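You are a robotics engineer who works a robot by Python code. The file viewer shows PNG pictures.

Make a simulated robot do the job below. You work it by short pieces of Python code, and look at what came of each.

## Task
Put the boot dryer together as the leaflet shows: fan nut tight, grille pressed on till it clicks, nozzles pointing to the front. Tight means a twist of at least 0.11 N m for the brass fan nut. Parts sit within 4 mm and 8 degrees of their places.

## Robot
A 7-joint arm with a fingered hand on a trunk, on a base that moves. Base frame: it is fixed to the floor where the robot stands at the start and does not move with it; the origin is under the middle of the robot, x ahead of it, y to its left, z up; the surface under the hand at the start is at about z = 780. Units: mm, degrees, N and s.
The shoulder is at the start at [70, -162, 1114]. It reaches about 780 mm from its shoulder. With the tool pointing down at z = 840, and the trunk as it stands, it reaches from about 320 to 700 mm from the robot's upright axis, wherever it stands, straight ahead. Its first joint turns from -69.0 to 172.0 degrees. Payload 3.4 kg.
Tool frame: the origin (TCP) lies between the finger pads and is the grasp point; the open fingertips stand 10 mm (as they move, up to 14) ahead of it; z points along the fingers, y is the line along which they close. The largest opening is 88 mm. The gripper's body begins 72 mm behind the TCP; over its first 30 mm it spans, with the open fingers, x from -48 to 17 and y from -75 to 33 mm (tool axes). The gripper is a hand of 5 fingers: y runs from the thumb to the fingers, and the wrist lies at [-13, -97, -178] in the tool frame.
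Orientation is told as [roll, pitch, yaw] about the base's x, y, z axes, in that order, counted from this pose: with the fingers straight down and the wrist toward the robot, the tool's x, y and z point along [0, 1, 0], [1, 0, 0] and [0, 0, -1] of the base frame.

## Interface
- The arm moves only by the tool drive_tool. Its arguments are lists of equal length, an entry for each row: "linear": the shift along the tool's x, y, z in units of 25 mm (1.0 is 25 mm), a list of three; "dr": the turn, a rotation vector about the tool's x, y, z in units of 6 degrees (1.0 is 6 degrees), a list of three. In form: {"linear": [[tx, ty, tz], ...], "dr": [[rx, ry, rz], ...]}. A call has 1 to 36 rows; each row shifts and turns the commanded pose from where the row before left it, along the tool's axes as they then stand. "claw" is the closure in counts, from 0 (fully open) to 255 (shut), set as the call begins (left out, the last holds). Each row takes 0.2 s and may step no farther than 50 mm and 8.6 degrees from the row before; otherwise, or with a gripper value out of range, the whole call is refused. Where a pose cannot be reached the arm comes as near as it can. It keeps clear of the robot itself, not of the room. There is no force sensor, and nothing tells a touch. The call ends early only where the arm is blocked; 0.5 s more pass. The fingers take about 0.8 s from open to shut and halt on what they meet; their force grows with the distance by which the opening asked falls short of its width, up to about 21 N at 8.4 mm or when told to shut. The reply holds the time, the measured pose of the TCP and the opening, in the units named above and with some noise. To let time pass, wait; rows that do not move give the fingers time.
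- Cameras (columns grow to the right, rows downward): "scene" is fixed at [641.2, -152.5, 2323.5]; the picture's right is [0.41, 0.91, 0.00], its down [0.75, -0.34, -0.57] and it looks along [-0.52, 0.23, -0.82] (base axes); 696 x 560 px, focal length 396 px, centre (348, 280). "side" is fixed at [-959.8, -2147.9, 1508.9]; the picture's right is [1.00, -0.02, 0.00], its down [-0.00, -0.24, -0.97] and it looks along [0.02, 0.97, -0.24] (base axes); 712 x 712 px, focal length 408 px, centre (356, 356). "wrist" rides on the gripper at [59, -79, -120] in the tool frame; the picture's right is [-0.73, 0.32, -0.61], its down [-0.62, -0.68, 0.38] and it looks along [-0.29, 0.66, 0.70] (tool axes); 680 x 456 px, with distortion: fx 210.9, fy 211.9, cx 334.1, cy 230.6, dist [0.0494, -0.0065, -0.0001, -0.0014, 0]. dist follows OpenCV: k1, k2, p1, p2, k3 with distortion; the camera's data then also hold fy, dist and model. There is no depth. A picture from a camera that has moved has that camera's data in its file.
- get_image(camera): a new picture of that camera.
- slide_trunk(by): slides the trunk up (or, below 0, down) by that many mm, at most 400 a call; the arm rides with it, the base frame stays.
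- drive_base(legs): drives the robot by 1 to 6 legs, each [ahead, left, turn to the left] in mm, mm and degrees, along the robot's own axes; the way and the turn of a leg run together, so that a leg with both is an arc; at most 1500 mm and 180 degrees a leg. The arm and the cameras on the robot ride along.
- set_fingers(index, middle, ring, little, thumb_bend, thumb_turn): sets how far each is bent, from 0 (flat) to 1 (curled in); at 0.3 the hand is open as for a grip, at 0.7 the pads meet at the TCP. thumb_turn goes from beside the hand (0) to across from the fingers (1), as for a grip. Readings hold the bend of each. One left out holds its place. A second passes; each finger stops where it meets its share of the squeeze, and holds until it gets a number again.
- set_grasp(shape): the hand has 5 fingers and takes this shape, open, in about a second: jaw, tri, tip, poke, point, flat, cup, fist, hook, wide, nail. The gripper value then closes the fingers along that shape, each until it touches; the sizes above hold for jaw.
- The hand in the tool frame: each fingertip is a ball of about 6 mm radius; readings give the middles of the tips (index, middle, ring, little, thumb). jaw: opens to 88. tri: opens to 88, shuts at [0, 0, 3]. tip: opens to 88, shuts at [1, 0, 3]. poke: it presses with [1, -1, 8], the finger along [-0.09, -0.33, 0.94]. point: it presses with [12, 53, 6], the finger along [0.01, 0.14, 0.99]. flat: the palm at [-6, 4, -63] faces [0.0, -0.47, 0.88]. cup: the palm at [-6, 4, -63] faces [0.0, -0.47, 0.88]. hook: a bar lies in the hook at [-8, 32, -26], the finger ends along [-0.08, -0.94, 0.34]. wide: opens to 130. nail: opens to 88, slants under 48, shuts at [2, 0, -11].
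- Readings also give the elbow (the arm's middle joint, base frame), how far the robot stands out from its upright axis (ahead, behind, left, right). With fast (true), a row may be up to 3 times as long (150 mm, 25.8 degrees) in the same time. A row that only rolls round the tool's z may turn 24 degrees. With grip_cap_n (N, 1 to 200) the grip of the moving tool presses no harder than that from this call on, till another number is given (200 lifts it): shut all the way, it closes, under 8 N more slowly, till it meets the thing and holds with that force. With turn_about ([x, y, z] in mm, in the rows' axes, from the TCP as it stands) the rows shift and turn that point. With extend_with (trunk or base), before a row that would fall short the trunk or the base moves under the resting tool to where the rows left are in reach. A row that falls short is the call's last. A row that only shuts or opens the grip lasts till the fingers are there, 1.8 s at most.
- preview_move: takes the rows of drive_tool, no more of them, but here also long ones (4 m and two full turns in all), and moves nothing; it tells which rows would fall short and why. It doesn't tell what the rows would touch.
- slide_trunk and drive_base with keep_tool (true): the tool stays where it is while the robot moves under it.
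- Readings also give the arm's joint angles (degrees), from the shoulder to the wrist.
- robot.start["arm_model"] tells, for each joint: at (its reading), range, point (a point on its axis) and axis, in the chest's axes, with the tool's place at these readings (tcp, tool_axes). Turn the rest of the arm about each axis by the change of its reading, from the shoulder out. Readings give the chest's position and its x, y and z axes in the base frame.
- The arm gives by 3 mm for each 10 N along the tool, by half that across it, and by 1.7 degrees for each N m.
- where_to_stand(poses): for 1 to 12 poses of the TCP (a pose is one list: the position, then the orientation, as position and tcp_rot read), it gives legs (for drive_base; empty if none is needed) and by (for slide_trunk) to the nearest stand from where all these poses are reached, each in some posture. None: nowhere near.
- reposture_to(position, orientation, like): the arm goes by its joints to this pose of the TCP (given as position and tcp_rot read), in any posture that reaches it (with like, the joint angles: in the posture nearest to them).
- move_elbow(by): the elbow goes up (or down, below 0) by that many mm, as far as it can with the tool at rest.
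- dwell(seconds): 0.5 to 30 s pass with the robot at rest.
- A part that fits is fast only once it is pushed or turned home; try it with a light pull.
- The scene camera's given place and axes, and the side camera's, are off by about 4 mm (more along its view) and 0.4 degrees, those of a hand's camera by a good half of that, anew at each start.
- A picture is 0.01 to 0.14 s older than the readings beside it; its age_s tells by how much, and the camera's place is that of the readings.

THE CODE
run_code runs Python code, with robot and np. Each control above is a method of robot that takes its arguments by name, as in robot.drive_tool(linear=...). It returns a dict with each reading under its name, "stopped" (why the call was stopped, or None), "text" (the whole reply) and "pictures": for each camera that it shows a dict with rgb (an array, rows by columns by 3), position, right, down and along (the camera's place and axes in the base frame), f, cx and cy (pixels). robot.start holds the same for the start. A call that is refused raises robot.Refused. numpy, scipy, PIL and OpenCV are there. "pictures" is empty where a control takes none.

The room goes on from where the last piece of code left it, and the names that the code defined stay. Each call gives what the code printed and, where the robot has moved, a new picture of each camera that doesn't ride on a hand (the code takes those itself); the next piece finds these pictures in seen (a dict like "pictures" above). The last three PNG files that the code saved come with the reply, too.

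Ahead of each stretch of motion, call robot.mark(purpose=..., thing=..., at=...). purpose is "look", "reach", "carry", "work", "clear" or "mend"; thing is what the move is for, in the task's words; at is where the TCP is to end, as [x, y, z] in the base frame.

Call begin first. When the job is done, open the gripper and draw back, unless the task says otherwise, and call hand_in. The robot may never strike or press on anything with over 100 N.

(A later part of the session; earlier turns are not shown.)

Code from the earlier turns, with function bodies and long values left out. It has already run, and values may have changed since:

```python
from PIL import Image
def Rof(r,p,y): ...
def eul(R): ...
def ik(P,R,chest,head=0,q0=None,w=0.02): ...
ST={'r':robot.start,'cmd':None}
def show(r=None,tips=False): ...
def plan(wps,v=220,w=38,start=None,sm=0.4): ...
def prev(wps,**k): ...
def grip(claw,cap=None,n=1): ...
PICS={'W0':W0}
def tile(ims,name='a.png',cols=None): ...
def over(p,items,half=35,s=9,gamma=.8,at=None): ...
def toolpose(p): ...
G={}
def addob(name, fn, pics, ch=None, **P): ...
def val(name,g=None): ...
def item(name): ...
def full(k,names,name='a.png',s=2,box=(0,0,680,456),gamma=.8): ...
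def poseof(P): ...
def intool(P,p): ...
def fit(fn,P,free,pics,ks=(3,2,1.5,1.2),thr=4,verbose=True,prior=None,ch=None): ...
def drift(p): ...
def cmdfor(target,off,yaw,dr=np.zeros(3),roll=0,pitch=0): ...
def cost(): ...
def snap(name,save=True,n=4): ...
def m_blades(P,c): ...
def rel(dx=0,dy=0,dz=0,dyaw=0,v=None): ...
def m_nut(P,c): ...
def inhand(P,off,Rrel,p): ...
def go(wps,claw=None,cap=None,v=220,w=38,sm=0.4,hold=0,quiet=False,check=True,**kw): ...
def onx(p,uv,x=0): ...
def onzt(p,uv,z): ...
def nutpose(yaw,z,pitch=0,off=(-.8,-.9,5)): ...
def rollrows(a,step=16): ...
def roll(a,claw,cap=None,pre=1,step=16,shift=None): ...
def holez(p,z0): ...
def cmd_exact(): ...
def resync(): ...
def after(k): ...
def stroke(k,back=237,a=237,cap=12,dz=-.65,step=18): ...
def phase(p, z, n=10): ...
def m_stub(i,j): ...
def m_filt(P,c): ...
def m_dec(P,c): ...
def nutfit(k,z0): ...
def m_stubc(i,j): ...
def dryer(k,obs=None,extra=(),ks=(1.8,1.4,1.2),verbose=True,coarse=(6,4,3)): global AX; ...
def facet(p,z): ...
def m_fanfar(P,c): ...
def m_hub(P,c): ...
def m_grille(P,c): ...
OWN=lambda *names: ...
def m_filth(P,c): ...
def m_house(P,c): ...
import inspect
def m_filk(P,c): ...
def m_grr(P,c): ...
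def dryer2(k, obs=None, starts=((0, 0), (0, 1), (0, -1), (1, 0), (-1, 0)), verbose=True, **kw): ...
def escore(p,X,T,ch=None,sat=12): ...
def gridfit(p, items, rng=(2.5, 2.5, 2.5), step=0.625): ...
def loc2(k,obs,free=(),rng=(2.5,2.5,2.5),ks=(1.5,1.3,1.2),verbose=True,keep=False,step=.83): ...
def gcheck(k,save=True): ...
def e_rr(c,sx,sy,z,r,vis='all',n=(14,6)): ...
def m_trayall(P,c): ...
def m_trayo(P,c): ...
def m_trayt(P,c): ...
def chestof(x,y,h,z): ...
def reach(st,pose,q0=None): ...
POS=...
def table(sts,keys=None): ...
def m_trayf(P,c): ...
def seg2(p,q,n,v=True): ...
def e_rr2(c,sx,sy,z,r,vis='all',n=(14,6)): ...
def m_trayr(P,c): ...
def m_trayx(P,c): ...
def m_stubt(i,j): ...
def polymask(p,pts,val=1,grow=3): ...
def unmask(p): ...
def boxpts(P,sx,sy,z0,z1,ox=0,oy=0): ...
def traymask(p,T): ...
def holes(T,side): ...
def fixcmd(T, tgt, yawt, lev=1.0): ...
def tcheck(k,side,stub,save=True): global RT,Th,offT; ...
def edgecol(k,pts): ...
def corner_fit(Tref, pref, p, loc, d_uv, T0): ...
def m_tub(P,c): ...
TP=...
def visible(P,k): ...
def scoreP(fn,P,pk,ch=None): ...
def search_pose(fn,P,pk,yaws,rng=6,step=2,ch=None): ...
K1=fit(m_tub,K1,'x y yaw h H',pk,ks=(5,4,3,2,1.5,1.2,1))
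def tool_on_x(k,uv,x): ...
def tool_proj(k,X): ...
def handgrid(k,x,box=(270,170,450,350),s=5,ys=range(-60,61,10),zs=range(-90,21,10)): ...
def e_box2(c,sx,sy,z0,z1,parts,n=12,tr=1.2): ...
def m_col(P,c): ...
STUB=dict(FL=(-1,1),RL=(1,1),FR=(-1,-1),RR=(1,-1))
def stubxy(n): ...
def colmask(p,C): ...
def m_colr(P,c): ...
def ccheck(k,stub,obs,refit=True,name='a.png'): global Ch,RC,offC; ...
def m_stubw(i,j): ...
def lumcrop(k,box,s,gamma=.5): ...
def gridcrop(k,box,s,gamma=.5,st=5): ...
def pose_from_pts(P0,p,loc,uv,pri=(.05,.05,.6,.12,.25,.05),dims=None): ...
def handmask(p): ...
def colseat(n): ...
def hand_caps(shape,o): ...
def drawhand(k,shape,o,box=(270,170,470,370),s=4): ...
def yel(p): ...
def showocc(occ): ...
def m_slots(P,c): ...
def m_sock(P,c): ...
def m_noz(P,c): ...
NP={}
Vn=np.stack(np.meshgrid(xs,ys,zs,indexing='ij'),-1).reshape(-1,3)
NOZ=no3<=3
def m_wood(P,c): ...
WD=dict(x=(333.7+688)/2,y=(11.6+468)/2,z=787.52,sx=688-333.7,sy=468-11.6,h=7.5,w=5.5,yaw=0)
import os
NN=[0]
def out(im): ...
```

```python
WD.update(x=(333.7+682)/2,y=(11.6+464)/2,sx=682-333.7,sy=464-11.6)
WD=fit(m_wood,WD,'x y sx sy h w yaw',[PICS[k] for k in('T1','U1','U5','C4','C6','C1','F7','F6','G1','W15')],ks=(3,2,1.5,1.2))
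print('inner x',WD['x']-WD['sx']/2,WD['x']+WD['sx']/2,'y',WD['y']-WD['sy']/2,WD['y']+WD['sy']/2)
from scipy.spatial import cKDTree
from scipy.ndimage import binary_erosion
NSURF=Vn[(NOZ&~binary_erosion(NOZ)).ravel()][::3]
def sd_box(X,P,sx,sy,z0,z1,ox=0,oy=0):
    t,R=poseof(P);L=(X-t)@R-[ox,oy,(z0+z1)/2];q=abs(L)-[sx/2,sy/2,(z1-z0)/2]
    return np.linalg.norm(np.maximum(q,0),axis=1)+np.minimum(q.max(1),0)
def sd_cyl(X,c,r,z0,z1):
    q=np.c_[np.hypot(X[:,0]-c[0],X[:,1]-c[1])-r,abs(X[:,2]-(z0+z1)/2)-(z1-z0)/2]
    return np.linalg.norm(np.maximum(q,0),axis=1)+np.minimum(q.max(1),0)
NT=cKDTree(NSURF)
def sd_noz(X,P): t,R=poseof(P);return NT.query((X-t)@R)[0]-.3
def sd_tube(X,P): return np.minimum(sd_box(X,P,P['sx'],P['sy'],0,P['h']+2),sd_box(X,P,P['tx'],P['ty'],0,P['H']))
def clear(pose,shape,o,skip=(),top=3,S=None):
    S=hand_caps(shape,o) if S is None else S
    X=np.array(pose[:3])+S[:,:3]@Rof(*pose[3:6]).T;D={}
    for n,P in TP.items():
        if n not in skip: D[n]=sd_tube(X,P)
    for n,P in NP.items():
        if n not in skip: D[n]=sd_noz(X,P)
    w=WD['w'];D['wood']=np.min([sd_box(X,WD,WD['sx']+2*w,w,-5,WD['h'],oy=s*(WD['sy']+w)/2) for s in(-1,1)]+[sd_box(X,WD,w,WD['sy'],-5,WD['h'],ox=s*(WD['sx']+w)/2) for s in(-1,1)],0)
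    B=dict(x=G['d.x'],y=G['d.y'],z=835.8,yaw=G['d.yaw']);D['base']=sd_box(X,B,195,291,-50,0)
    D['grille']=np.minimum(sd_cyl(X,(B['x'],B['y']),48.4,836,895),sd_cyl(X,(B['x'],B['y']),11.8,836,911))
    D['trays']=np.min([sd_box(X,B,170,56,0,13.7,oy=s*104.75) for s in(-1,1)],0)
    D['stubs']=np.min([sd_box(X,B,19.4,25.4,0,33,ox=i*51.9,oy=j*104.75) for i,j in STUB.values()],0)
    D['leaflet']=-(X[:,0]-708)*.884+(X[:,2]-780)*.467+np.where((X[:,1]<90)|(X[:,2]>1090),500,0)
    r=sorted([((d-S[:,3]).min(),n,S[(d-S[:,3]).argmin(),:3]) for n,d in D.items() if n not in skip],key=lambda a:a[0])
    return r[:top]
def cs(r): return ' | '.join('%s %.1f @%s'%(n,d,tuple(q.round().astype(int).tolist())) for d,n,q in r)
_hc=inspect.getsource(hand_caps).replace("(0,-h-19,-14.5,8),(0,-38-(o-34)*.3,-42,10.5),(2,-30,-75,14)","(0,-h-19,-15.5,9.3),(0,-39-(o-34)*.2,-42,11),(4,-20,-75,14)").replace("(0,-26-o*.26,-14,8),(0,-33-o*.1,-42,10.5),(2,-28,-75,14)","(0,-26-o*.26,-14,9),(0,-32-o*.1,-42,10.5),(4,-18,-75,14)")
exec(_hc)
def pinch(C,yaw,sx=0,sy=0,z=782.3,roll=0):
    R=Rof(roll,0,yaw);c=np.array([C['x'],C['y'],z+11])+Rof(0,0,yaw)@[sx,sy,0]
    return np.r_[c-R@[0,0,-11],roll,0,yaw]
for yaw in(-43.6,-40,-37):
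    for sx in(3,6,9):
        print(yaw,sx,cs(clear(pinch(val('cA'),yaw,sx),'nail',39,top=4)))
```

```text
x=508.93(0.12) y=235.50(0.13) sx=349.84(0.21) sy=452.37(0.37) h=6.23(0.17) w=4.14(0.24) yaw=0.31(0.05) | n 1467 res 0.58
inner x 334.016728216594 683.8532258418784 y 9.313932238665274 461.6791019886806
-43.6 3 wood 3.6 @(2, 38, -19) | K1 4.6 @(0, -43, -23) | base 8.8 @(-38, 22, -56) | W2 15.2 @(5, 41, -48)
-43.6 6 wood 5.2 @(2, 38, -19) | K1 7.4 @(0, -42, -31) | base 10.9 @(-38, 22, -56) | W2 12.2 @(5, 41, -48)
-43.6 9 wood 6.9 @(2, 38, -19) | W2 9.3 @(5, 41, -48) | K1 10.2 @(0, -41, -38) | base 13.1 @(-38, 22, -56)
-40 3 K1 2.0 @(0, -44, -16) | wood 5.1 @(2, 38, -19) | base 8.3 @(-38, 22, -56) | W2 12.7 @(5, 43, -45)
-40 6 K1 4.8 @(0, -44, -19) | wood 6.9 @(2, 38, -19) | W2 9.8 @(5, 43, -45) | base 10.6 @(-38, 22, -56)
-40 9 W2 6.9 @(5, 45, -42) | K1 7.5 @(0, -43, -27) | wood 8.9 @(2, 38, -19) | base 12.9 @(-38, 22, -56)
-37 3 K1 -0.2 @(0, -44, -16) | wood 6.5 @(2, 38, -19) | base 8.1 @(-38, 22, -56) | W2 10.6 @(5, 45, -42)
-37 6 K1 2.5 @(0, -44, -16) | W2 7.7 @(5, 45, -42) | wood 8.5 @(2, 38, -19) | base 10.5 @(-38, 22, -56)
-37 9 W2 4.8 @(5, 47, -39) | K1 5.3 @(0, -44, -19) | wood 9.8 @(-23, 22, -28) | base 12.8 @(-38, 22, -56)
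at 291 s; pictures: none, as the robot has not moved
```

```python
gA=pinch(val('cA'),-43.6,6);print(gA)
wA=[(540,-55,900,0,0,-3),(450,10,915,0,0,-35),(gA[0],gA[1],895,0,0,-43.6),tuple(gA)]
prev(wA,w=42)
def pathclear(wps,shape,o,skip=(),**k):
    S=plan(wps,**k);best=[]
    for a,b in zip(S[:-1],S[1:]):
        for f in(.33,.67,1): q=a+(b-a)*f;r=clear(q,shape,o,skip,1)[0];best.append((r[0],r[1],r[2],q))
    seen_={}
    for d,n,s,q in best:
        if n not in seen_ or d<seen_[n][0]: seen_[n]=(d,s,q)
    for n,(d,s,q) in sorted(seen_.items(),key=lambda a:a[1][0])[:4]: print('  %s %.1f hand@%s pose %s'%(n,d,s.round(),q.round()))
pathclear(wA,'nail',39,w=42)
ch=np.array(ST['r']['chest position']);q0=np.array(ST['r']['joint angles'])
for dz in(0,40,70):
    q=q0
    for s in plan(wA,w=42)[1:]:
        q,e,pts=ik(s[:3],Rof(*s[3:]),ch+[0,0,dz],24.7,q)
        if e>.5: print(dz,'short',s.round(),round(e,1))
    print(dz,q.round(),pts[3].round())
```

```text
[415.14  42.63 782.3    0.     0.   -43.6 ]
11 rows: would fall short: row 8, 9, 10, 11 (row 8: joint 1, 7 at its end (1 is at the shoulder); short by 9.0 mm and 1.0 degrees; another posture of the arm reaches the last pose; with extend_with the robot looks for a place from which the rows are in reach)
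fingertips at the last pose, as now bent (base frame): [[435.0, 26.0, 791.0], [407.0, 39.0, 820.0], [396.0, 32.0, 828.0], [389.0, 26.0, 833.0], [396.0, 61.0, 792.0]]
  wood 5.2 hand@[  2.  38. -19.] pose [415.  43. 782.   0.   0. -44.]
  K1 7.4 hand@[  0. -42. -31.] pose [415.  43. 786.   0.   0. -44.]
  W2 22.9 hand@[  2.  35. -17.] pose [418.  40. 871.   0.   0. -43.]
  stubs 23.2 hand@[  0. -26. -12.] pose [544. -58. 883.   0.   0.  -1.]
0 short [444.  16. 909.   0.   0. -36.] 0.9
0 short [415.  42. 861.   0.   0. -44.] 10.3
0 short [415.  43. 822.   0.   0. -44.] 36.8
0 short [415.  43. 793.   0.   0. -44.] 56.9
0 short [415.  43. 782.   0.   0. -44.] 64.1
0 [-65. 111.  -0. 127.  20. -58. 159.] [ 356.  -95. 1242.]
40 short [424.  34. 892.   0.   0. -41.] 6.4
40 short [415.  42. 861.   0.   0. -44.] 4.8
40 [  71.   56. -144.  113.   20.  -75.  168.] [ 389.  -36. 1178.]
70 [  63.   54. -138.  107.   19.  -73.  167.] [ 383.  -30. 1183.]
at 291 s; pictures: scene, side
```

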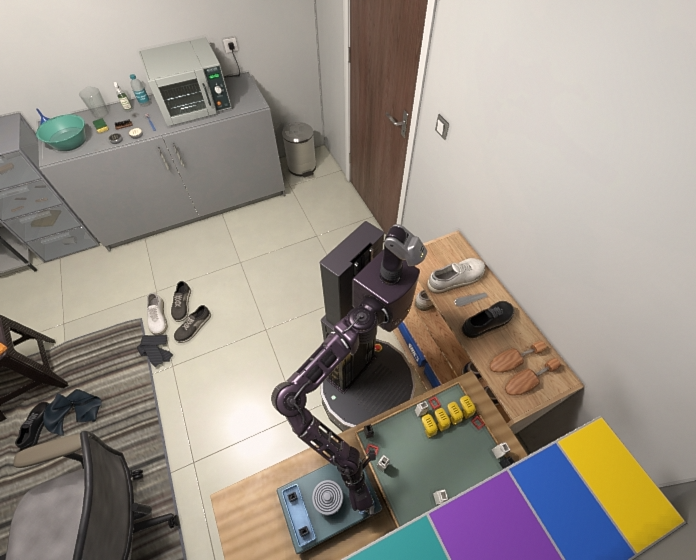

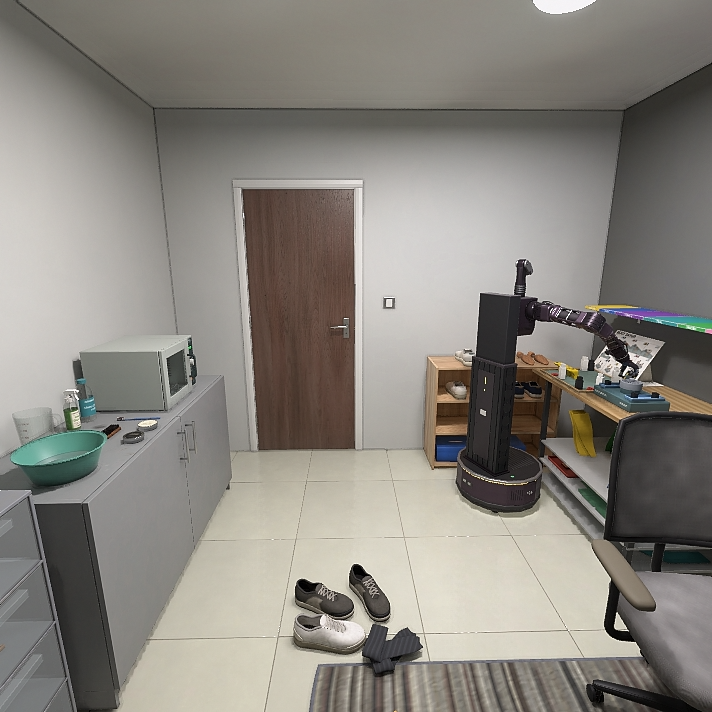

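```python
POS.update(cD=(492,415,782,102),cDd=(495,410,797,102),cC=(352,362,785,92),W1b=(363,267,850,86.5),W2=(470,51,850,27),W3=(641,177,850,76),W3b=(641,177,850,-14),W4=(605,449,850,90),K1=(350,53,835,83.5),K1b=(350,53,835,-6.5),K2=(650,450,835,90),
 FRc=(440,-270,852,0),RRc=(544,-270,852,0),RRt=(544,-270,910,0),RRk=(544,-270,1000,0))
table([(3,237,24.7,1220),(3,237,24.7,1260),(3,237,24.7,1290)],'cD cDd cC FRc RRc W1 W1b W2 W3 W3b W4 K1 K1b K2 RRt RRk N1 N4 N4z RL9 FL9'.split())
```

```text
cD    |   e  0 q4  65 m 32(6) ez1043 |   e  0 q4  54 m 32(6) ez1063 |   e  0 q4  43 m 32(6) ez1081
cDd   |   e  0 q4  68 m 31(6) ez1051 |   e  0 q4  59 m 32(6) ez1070 |   e  0 q4  49 m 32(6) ez1086
cC    |   e  0 q4 109 m 23(3) ez1125 |   e  0 q4 102 m 24(3) ez1137 |   e  0 q4  95 m 25(3) ez1147
FRc   |   e  0 q4  73 m 22(3) ez1232 |   e  0 q4  66 m 10(3) ez1246 |   e  0 q4  60 m 25(3) ez1248
RRc   |   e  0 q4  48 m 28(3) ez1188 |   e  0 q4  36 m 30(3) ez1187 |   e  0 q4  16 m 14(4) ez1159
W1    | X e 19 q4 134 m  1(6) ez1212 | X e 18 q4 128 m  1(6) ez1212 | X e 14 q4 122 m  1(6) ez1214
W1b   |   e  0 q4 127 m 17(4) ez1180 |   e  0 q4 120 m 20(3) ez1195 |   e  0 q4 115 m 22(3) ez1203
W2    |   e  0 q4 118 m 26(4) ez1205 |   e  0 q4 112 m 32(4) ez1227 |   e  0 q4 107 m 37(4) ez1238
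W3    |   e  0 q4  54 m 22(6) ez1088 |   e  0 q4  44 m 23(6) ez1109 |   e  0 q4  33 m 22(6) ez1129
W3b   |   e  0 q4  85 m 19(6) ez1139 |   e  0 q4  79 m 23(6) ez1158 |   e  0 q4  73 m 27(6) ez1171
W4    |   e  0 q4  22 m 20(4) ez1102 | X e  9 q4  12 m 10(4) ez1135 | X e 19 q4  12 m 10(4) ez1151
K1    |   e  0 q4 118 m  1(3) ez1187 |   e  0 q4 112 m 32(4) ez1237 |   e  0 q4 106 m 27(3) ez1248
K1b   |   e  0 q4 141 m  3(4) ez1180 |   e  0 q4 133 m  8(6) ez1193 |   e  0 q4 127 m  9(6) ez1201
K2    | X e 31 q4  12 m 10(4) ez1111 | X e 43 q4  12 m 10(4) ez1132 | X e 53 q4  12 m 10(4) ez1149
RRt   |   e  0 q4  58 m  8(3) ez1146 | X e  4 q4  54 m  1(5) ez1236 |   e  0 q4  45 m 26(3) ez1248
RRk   |   e  0 q4  65 m 30(6) ez1195 |   e  0 q4  63 m 28(3) ez1223 |   e  0 q4  60 m 16(3) ez1236
N1    |   e  0 q4 111 m 33(4) ez1160 |   e  0 q4 105 m  5(3) ez1224 |   e  0 q4  99 m 10(3) ez1226
N4    |   e  0 q4  96 m  8(3) ez1209 |   e  0 q4  90 m 10(3) ez1212 |   e  0 q4  84 m 11(3) ez1215
N4z   |   e  0 q4 100 m  1(6) ez1165 |   e  0 q4  94 m  1(6) ez1160 |   e  0 q4  88 m  1(6) ez1153
RL9   |   e  0 q4  71 m  1(6) ez1255 |   e  1 q4  70 m  1(6) ez1256 |   e  0 q4  69 m  5(6) ez1281
FL9   |   e  0 q4  97 m  2(6) ez1176 |   e  0 q4  95 m  8(6) ez1207 |   e  0 q4  92 m 10(6) ez1223
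at 291 s; pictures: none, as the robot has not moved
```

```python
TP['K2']=dict(K1,x=650,y=449,yaw=90)
cD=val('cD');R=Rof(0,0,102);ty=R[:,1];tx=R[:,0]
h0=np.r_[np.array([cD['x'],cD['y'],798.3])-34*ty-1*tx,0,0,102];print(h0)
print(cs(clear(h0,'tip',56)))
for d in(20,25,30):
    C={'x':cD['x']-d*ty[0],'y':cD['y']-d*ty[1]};print(d,cs(clear(pinch(C,102),'nail',41)))
wD=[(540,-30,905,0,0,8),(520,330,900,0,0,92),(h0[0],h0[1],860,0,0,102),(h0[0],h0[1],812,0,0,102,110)]
pathclear(wD,'tip',56,w=42)
robot.mark(purpose='reach',thing='red collar',at=[float(h0[0]),float(h0[1]),798])
go(wD,claw=92,w=42);show(tips=True)
p=snap('D1');loc2('D1',['cD'],keep=True)
full('D1',['cD',(m_noz,NP['N4']),(m_noz,NP['N3']),(m_wood,WD)],'a.png')
```

```text
[496.07 409.46 798.3    0.     0.   102.  ]
wood 12.4 @(2, 35, 0) | N4 19.9 @(5, 40, -11) | N3 38.0 @(1, -30, -54)
20 wood 0.2 @(2, 36, -17) | N4 22.1 @(7, 31, -62) | N3 31.8 @(2, -32, -56)
25 wood 2.8 @(2, 40, -19) | N4 21.0 @(6, 33, -59) | N3 31.8 @(2, -30, -58)
30 wood 6.2 @(2, 40, -19) | N4 20.3 @(6, 35, -56) | N3 32.0 @(2, -28, -61)
  wood 18.2 hand@[ 1. 34.  3.] pose [496. 409. 812.   0.   0. 102.]
  stubs 19.1 hand@[  0. -34.   2.] pose [545. -57. 882.   0.   0.  -0.]
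  N4 24.0 hand@[  5.  40. -11.] pose [496. 409. 823.   0.   0. 102.]
  W2 24.3 hand@[  0. -34.   2.] pose [535.  58. 904.   0.   0.  29.]
t 295.0 pos [496.0, 410.2, 813.9] rot [0.0, 0.1, 102.0] open 55.9 stop None q [71.7, 30.7, -105.4, 73.1, 113.9, -33.8, -53.5] chest [3.8, 239.1, 1211.9]
  cmd [496.07 409.46 812.     0.     0.   102.  ] meas-cmd [-0.07  0.74  1.9   0.    0.1   0.  ]
t 295.0 pos [496.0, 410.2, 813.9] rot [0.0, 0.1, 102.0] open 55.9 stop None q [71.7, 30.7, -105.4, 73.1, 113.9, -33.8, -53.5] chest [3.8, 239.1, 1211.9]
  cmd [496.07 409.46 812.     0.     0.   102.  ] meas-cmd [-0.07  0.74  1.9   0.    0.1   0.  ]
  tips [[-0.4, 33.7, -6.5], [-8.0, -3.3, -39.4], [-21.9, -6.2, -46.3], [-31.0, -7.0, -52.0], [-0.9, -34.6, -6.9]] bend [0.49, 0.93, 0.95, 0.96, 0.38, 1.0]

D1 c-HE [ 0.75 -0.09  0.44  0.    0.   -0.  ] sd [0.27 0.39 0.48]
res cD/D1:46:0.22
grid [ 0.82 -0.01  0.82] tool [495.6  409.67 813.42] [  0.06   0.01 101.94] drift [-0.47  0.22  1.42  0.06  0.01 -0.06]
at 295 s; pictures: scene, side, w.png, a.png
```

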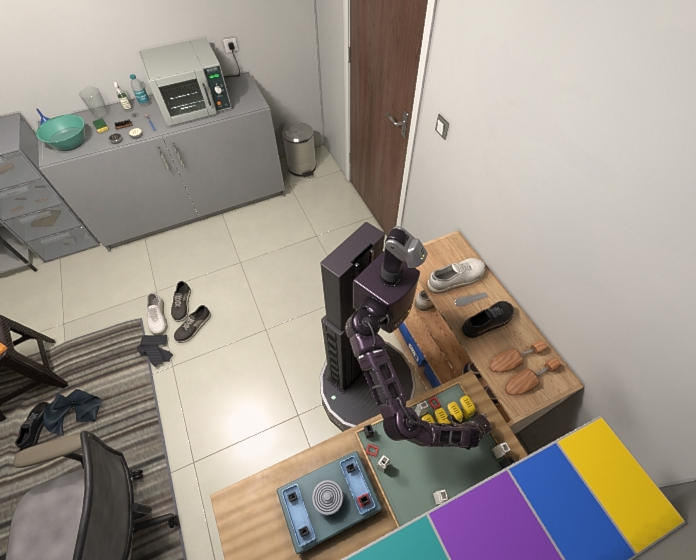

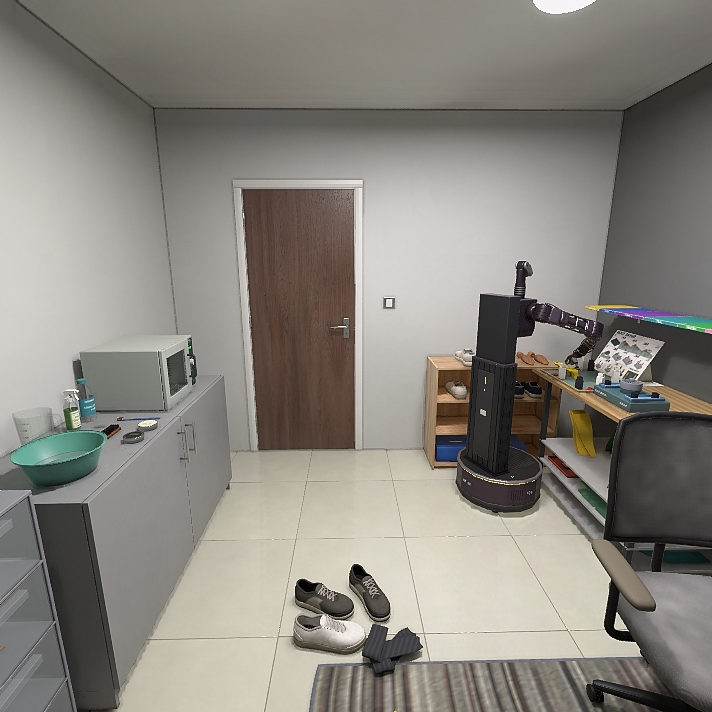

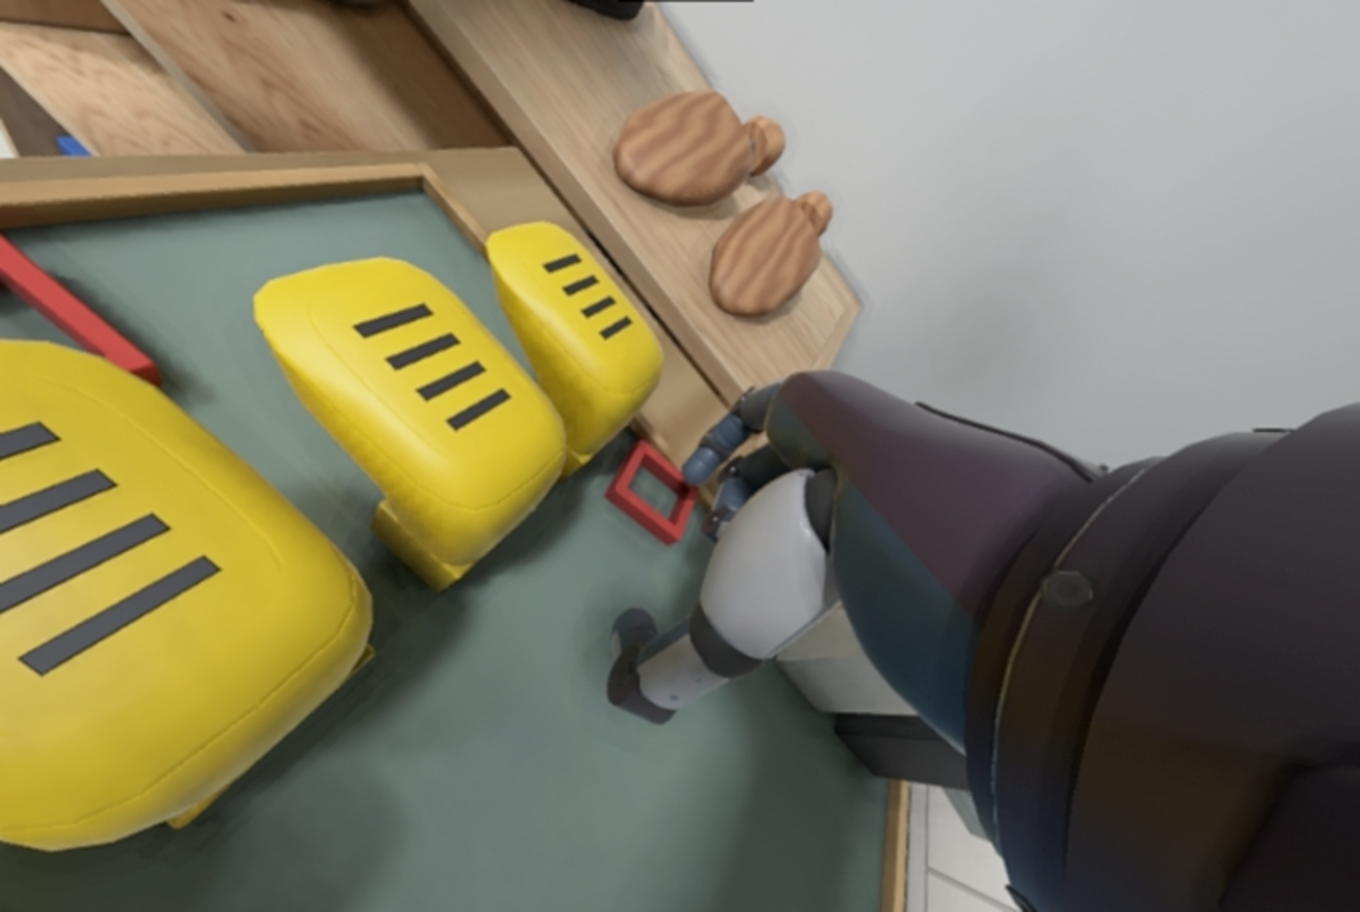

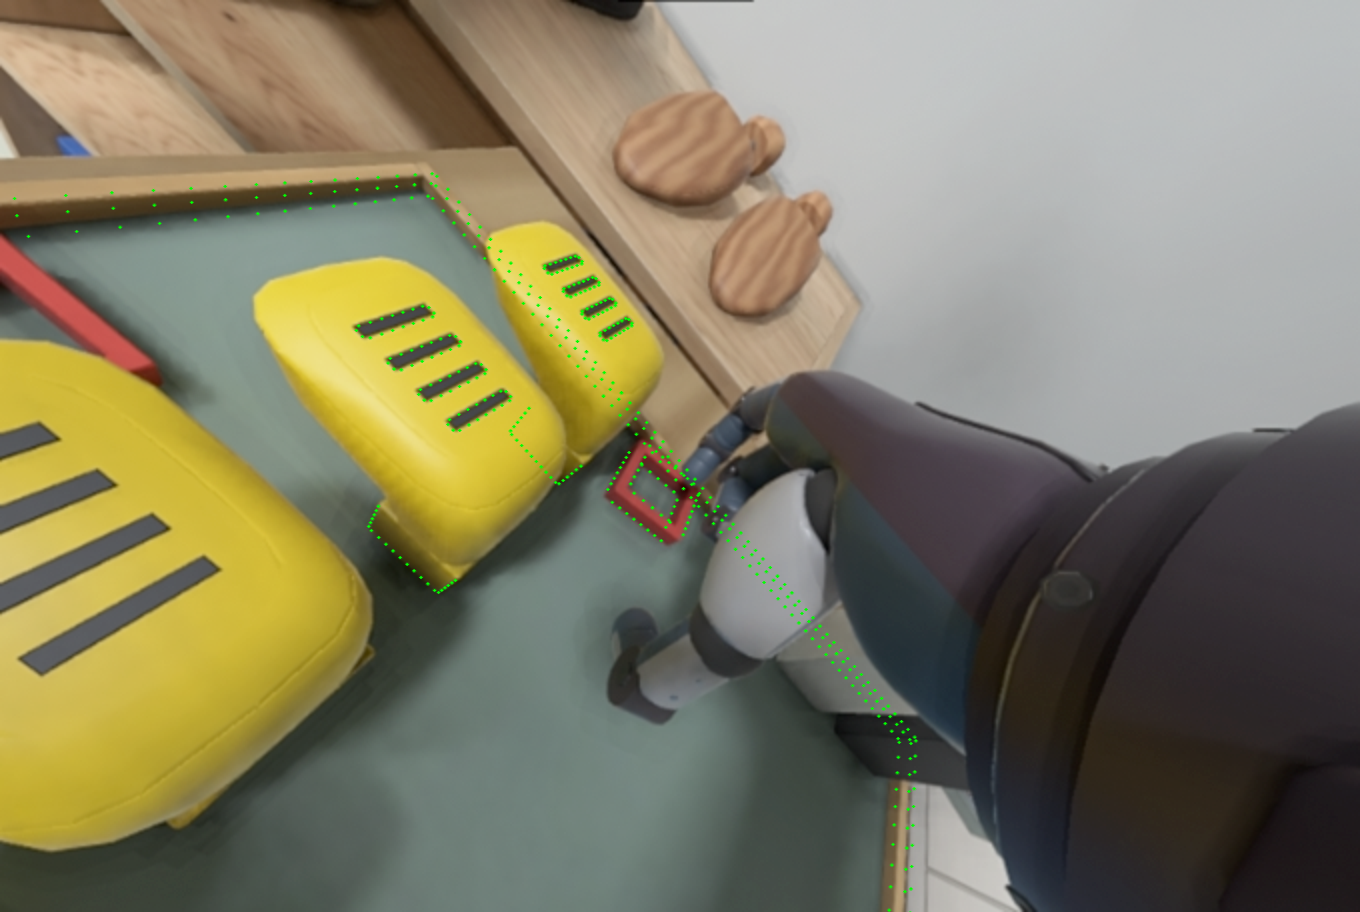

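```python
c=ST['cmd'].copy();P3=lambda d,z:(c[0]+d*ty[0],c[1]+d*ty[1],z,0,0,102)
robot.mark(purpose='work',thing='red collar',at=[float(v) for v in P3(-36,787)[:3]])
go([P3(-2.5,787.2)+(45,),P3(-2.5,787.1)+(1,),P3(-36,787.1)+(45,)],sm=0.3);show(tips=True)
p=snap('D2',False)
for n in NP: addob('n'+n[1],m_slots,[],None,**{k:(v,) for k,v in NP[n].items()})
loc2('D2',['n3','n4'])
C=dict(cD,x=cD['x']-31*ty[0],y=cD['y']-31*ty[1]);C=search_pose(m_colr,C,[p],[96,99,102,105,108],rng=3,step=1,ch='red')
CD=fit(m_colr,C,'x y yaw',[p],ks=(2,1.5,1.2),ch='red')
tile([over(p,[(m_colr,CD)],half=60,s=7,gamma=.6)],'a.png',1)
```

```text
t 297.3 pos [504.1, 375.1, 786.5] rot [0.0, 0.0, 102.0] open 55.9 stop None q [66.8, 34.1, -102.5, 70.6, 116.6, -34.6, -62.2] chest [4.8, 237.1, 1212.9]
  cmd [503.55 374.24 787.1    0.     0.   102.  ] meas-cmd [ 0.55  0.86 -0.6   0.    0.    0.  ]
t 297.3 pos [504.1, 375.1, 786.5] rot [0.0, 0.0, 102.0] open 55.9 stop None q [66.8, 34.1, -102.5, 70.6, 116.6, -34.6, -62.2] chest [4.8, 237.1, 1212.9]
  cmd [503.55 374.24 787.1    0.     0.   102.  ] meas-cmd [ 0.55  0.86 -0.6   0.    0.    0.  ]
  tips [[-0.4, 33.7, -6.5], [-8.0, -3.3, -39.4], [-21.9, -6.2, -46.3], [-31.0, -7.0, -52.0], [-0.9, -34.6, -6.9]] bend [0.48, 0.93, 0.95, 0.96, 0.38, 1.0]

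D2 c-HE [-0.32 -0.11 -0.13  0.04  0.02  0.05] sd [0.1  0.33 0.2 ]
res n3/D2:72:0.14 n4/D2:72:0.17
grid [-0.84  0.82 -0.84] tool [503.81 374.59 787.43] [  0.02  -0.06 101.84] drift [ 0.26  0.35  0.33  0.02 -0.06 -0.16]
[(209, 96), (207, 99), (197, 102), (182, 105), (168, 108)]
x=496.20(0.13) y=412.35(0.15) yaw=97.83(0.60) | n 50 res 0.27
at 297 s; pictures: scene, side, a.png
```

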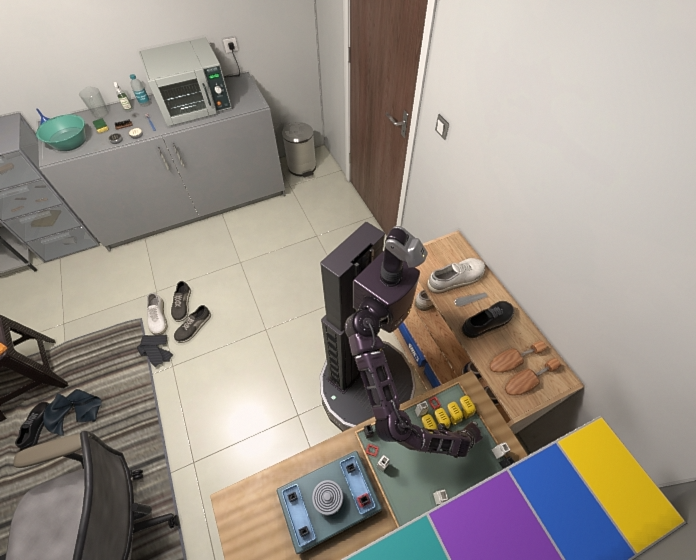

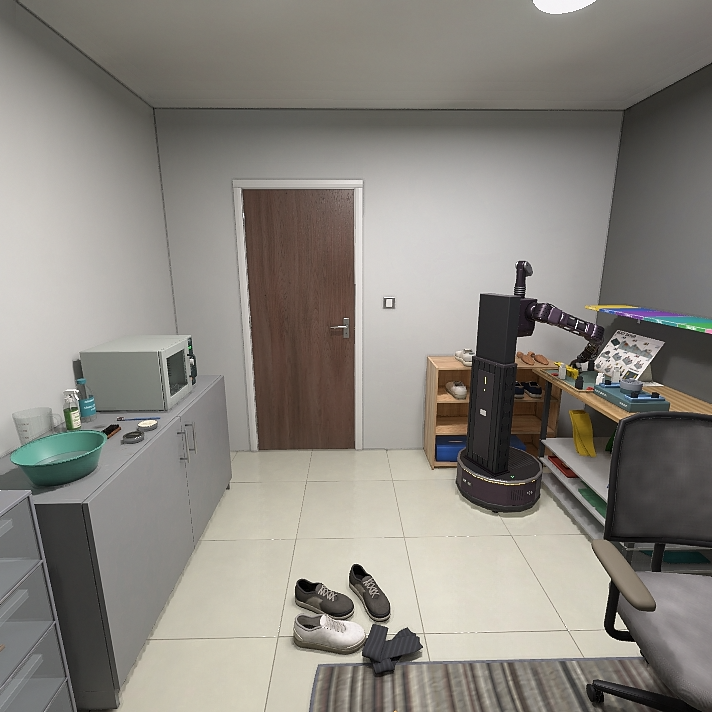

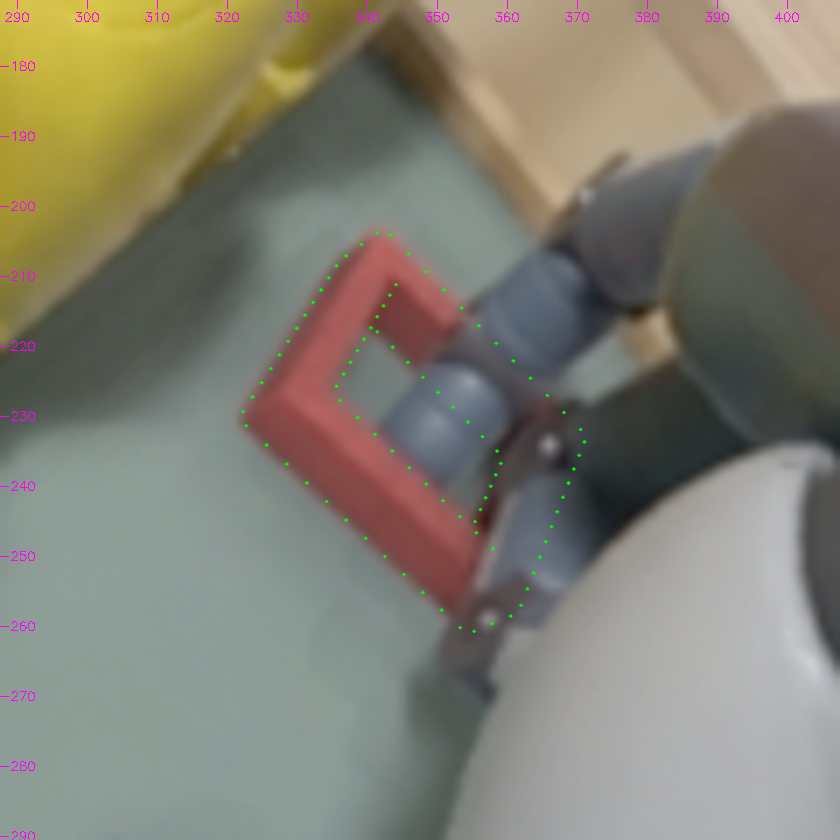

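```python
gD=pinch(CD,97.8,-0.5,0.3,781.6);gD[:2]-=[0.2,0.4];print(gD,cs(clear(gD,'nail',42)))
robot.mark(purpose='reach',thing='red collar',at=[float(v) for v in gD[:3]])
go([P3(-33.5,789)+(30,),P3(-32,800)+(60,)],sm=0.2,quiet=True)
go([(gD[0],gD[1],797,0,0,97.8,90),tuple(gD)+(45,)],claw=136,cap=5)
grip(255,5,n=5)
p=snap('D3',False);loc2('D3',['n3','n4'])
CD=fit(m_colr,CD,'x y yaw',[p],ks=(2.5,2,1.5,1.2),ch='red');offC,RC=intool(CD,p);dyC=CD['yaw']-eul(toolpose(p)[1])[2];print(offC,dyC)
tile([gridcrop('C3',(298,228,365,308),10),gridcrop('D3',(298,228,365,308),10)],'a.png',2)
```

```text
[496.45 412.32 781.6    0.     0.    97.8 ] wood 5.6 @(2, 40, -19) | N4 24.5 @(6, 34, -57) | N3 31.8 @(2, -29, -61)
t 299.7 pos [497.1, 413.0, 781.1] rot [0.0, 0.2, 97.8] open 41.8 stop None q [68.8, 28.5, -107.0, 69.2, 114.1, -29.0, -52.2] chest [4.5, 239.1, 1211.5]
  cmd [496.45 412.32 781.6    0.     0.    97.8 ] meas-cmd [ 0.65  0.68 -0.5   0.    0.2   0.  ]
t 301.2 pos [497.4, 413.1, 781.0] rot [0.2, 0.0, 97.9] open 26.9 stop None q [68.6, 28.5, -106.8, 69.0, 114.3, -29.1, -52.5] chest [4.6, 239.1, 1211.4]
  cmd [496.45 412.32 781.6    0.     0.    97.8 ] meas-cmd [ 0.95  0.78 -0.6   0.2   0.    0.1 ]
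  tips [[1.7, 19.2, -10.5], [-7.7, -3.6, -44.9], [-20.4, -5.7, -50.9], [-29.4, -7.6, -56.1], [1.3, -20.9, -12.0]] bend [0.7, 0.97, 0.98, 1.0, 0.5, 1.0]

D3 c-HE [ 0.62 -0.78 -0.82  0.01  0.01  0.03] sd [0.08 0.16 0.14]
res n3/D3:72:0.24 n4/D3:72:0.16
grid [-0.01  1.65 -1.67] tool [496.62 412.54 781.85] [ 0.13 -0.05 97.75] drift [ 0.16  0.22  0.25  0.13 -0.05 -0.05]
x=495.70(0.09) y=410.98(0.09) yaw=98.40(0.45) | n 49 res 0.23
[ 1.13 -1.42 -5.67] 0.6546546062085952
at 301 s; pictures: scene, side, a.png
```

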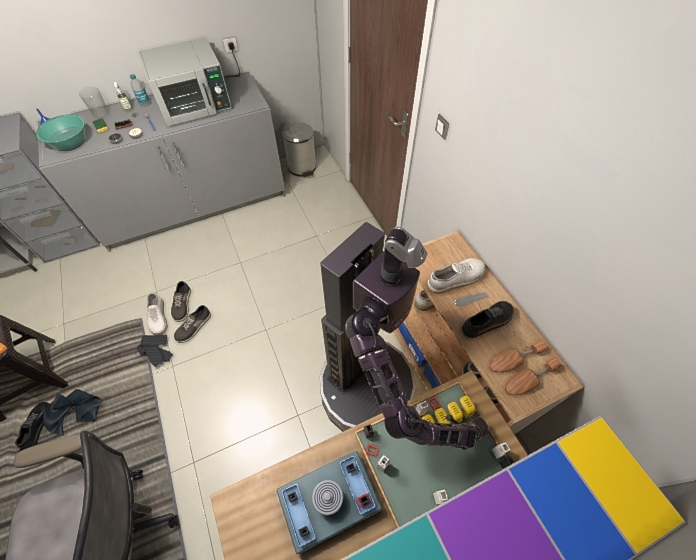

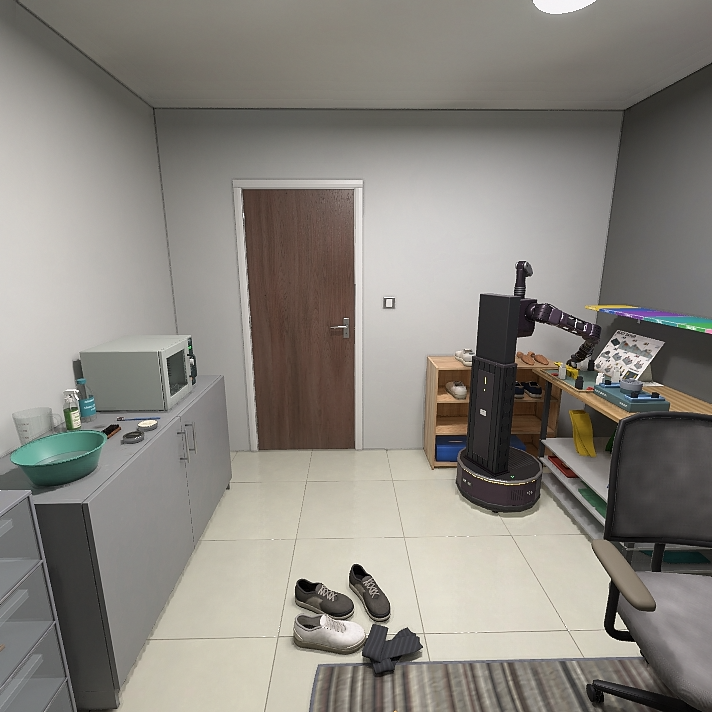

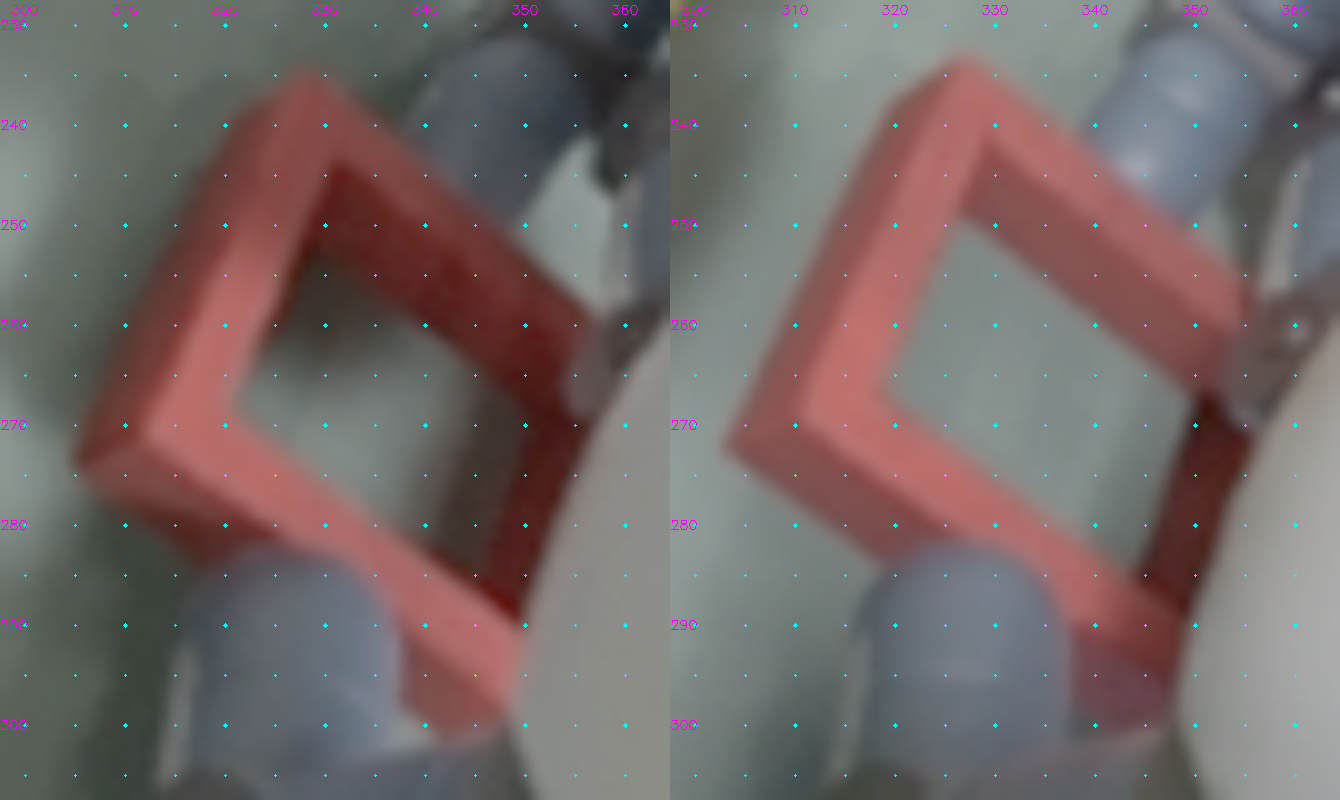

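```python
offC=offC+[0.2,0.6,0.3];Ch=CD
tg=cmdfor([*stubxy('RR'),868.8+3.5],offC,-dyC,np.array([0,0,.3]));print(tg)
robot.mark(purpose='carry',thing='red collar',at=[float(tg[0]),float(tg[1]),852])
c=ST['cmd']
wps=[(c[0],c[1],800,0,0,c[5],42),(505,390,880,0,0,92),(545,-40,922,0,0,22),(tg[0],tg[1]+35,922,0,0,tg[5]),(tg[0],tg[1],900,0,0,tg[5]),tuple(tg)+(60,)]
pathclear(wps,'nail',27,w=40)
go(wps,w=40);show(tips=True)
p=snap('D4');C=inhand(Ch,offC,RC,p);colmask(p,C);loc2('D4',['grD','swRR','swFR','swRL']);Ch=inhand(Ch,offC,RC,p)
print(poseof(Ch)[0]-[*stubxy('RR'),868.8])
tile([gridcrop('D4',(298,228,365,308),10),over(p,[item('swRR')],half=40,s=10,gamma=.45,at=poseof(Ch)[0])],'a.png',2)
full('D4',['grD','swRR','swFR','swRL',(m_colr,colseat('RL'))],'b.png')
```

```text
[ 544.86 -271.09  866.63    0.      0.     -0.65]
  stubs 6.4 hand@[  0. -20. -12.] pose [ 545. -271.  867.    0.    0.   -1.]
  wood 11.9 hand@[  3.  35. -22.] pose [496. 412. 782.   0.   0.  98.]
  grille 17.4 hand@[  0. -38. -16.] pose [ 545. -160.  922.    0.    0.    8.]
  N4 30.2 hand@[  2.  32. -19.] pose [498. 408. 812.   0.   0.  97.]
t 306.8 pos [543.0, -270.5, 867.0] rot [0.1, 0.2, -0.8] open 26.2 stop None q [98.9, 93.6, -147.4, 52.7, 164.3, -24.5, -59.7] chest [3.6, 235.9, 1215.0]
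  cmd [ 544.86 -271.09  866.63    0.      0.     -0.65] meas-cmd [-1.86  0.59  0.37  0.1   0.2  -0.15]
t 306.8 pos [543.0, -270.5, 867.0] rot [0.1, 0.2, -0.8] open 26.2 stop None q [98.9, 93.6, -147.4, 52.7, 164.3, -24.5, -59.7] chest [3.6, 235.9, 1215.0]
  cmd [ 544.86 -271.09  866.63    0.      0.     -0.65] meas-cmd [-1.86  0.59  0.37  0.1   0.2  -0.15]
  tips [[2.2, 19.3, -9.6], [-7.1, -2.2, -47.7], [-20.5, -3.7, -52.4], [-30.4, -5.3, -58.1], [2.5, -21.0, -11.0]] bend [0.7, 1.0, 1.0, 1.0, 0.5, 1.0]

D4 c-HE [ 0.06 -1.42 -0.6   0.    0.01  0.04] sd [0.07 0.09 0.15]
res grD/D4:28:0.48 swRR/D4:35:1.23 swFR/D4:12:0.55 swRL/D4:5:0.70
grid [ 1.65 -0.01 -0.84] tool [ 541.71 -271.26  868.18] [ 0.04  0.07 -0.87] drift [-3.15 -0.16  1.55  0.04  0.07 -0.21]
[-3.14 -0.16  4.75]
at 307 s; pictures: scene, side, w.png, a.png, b.png
```

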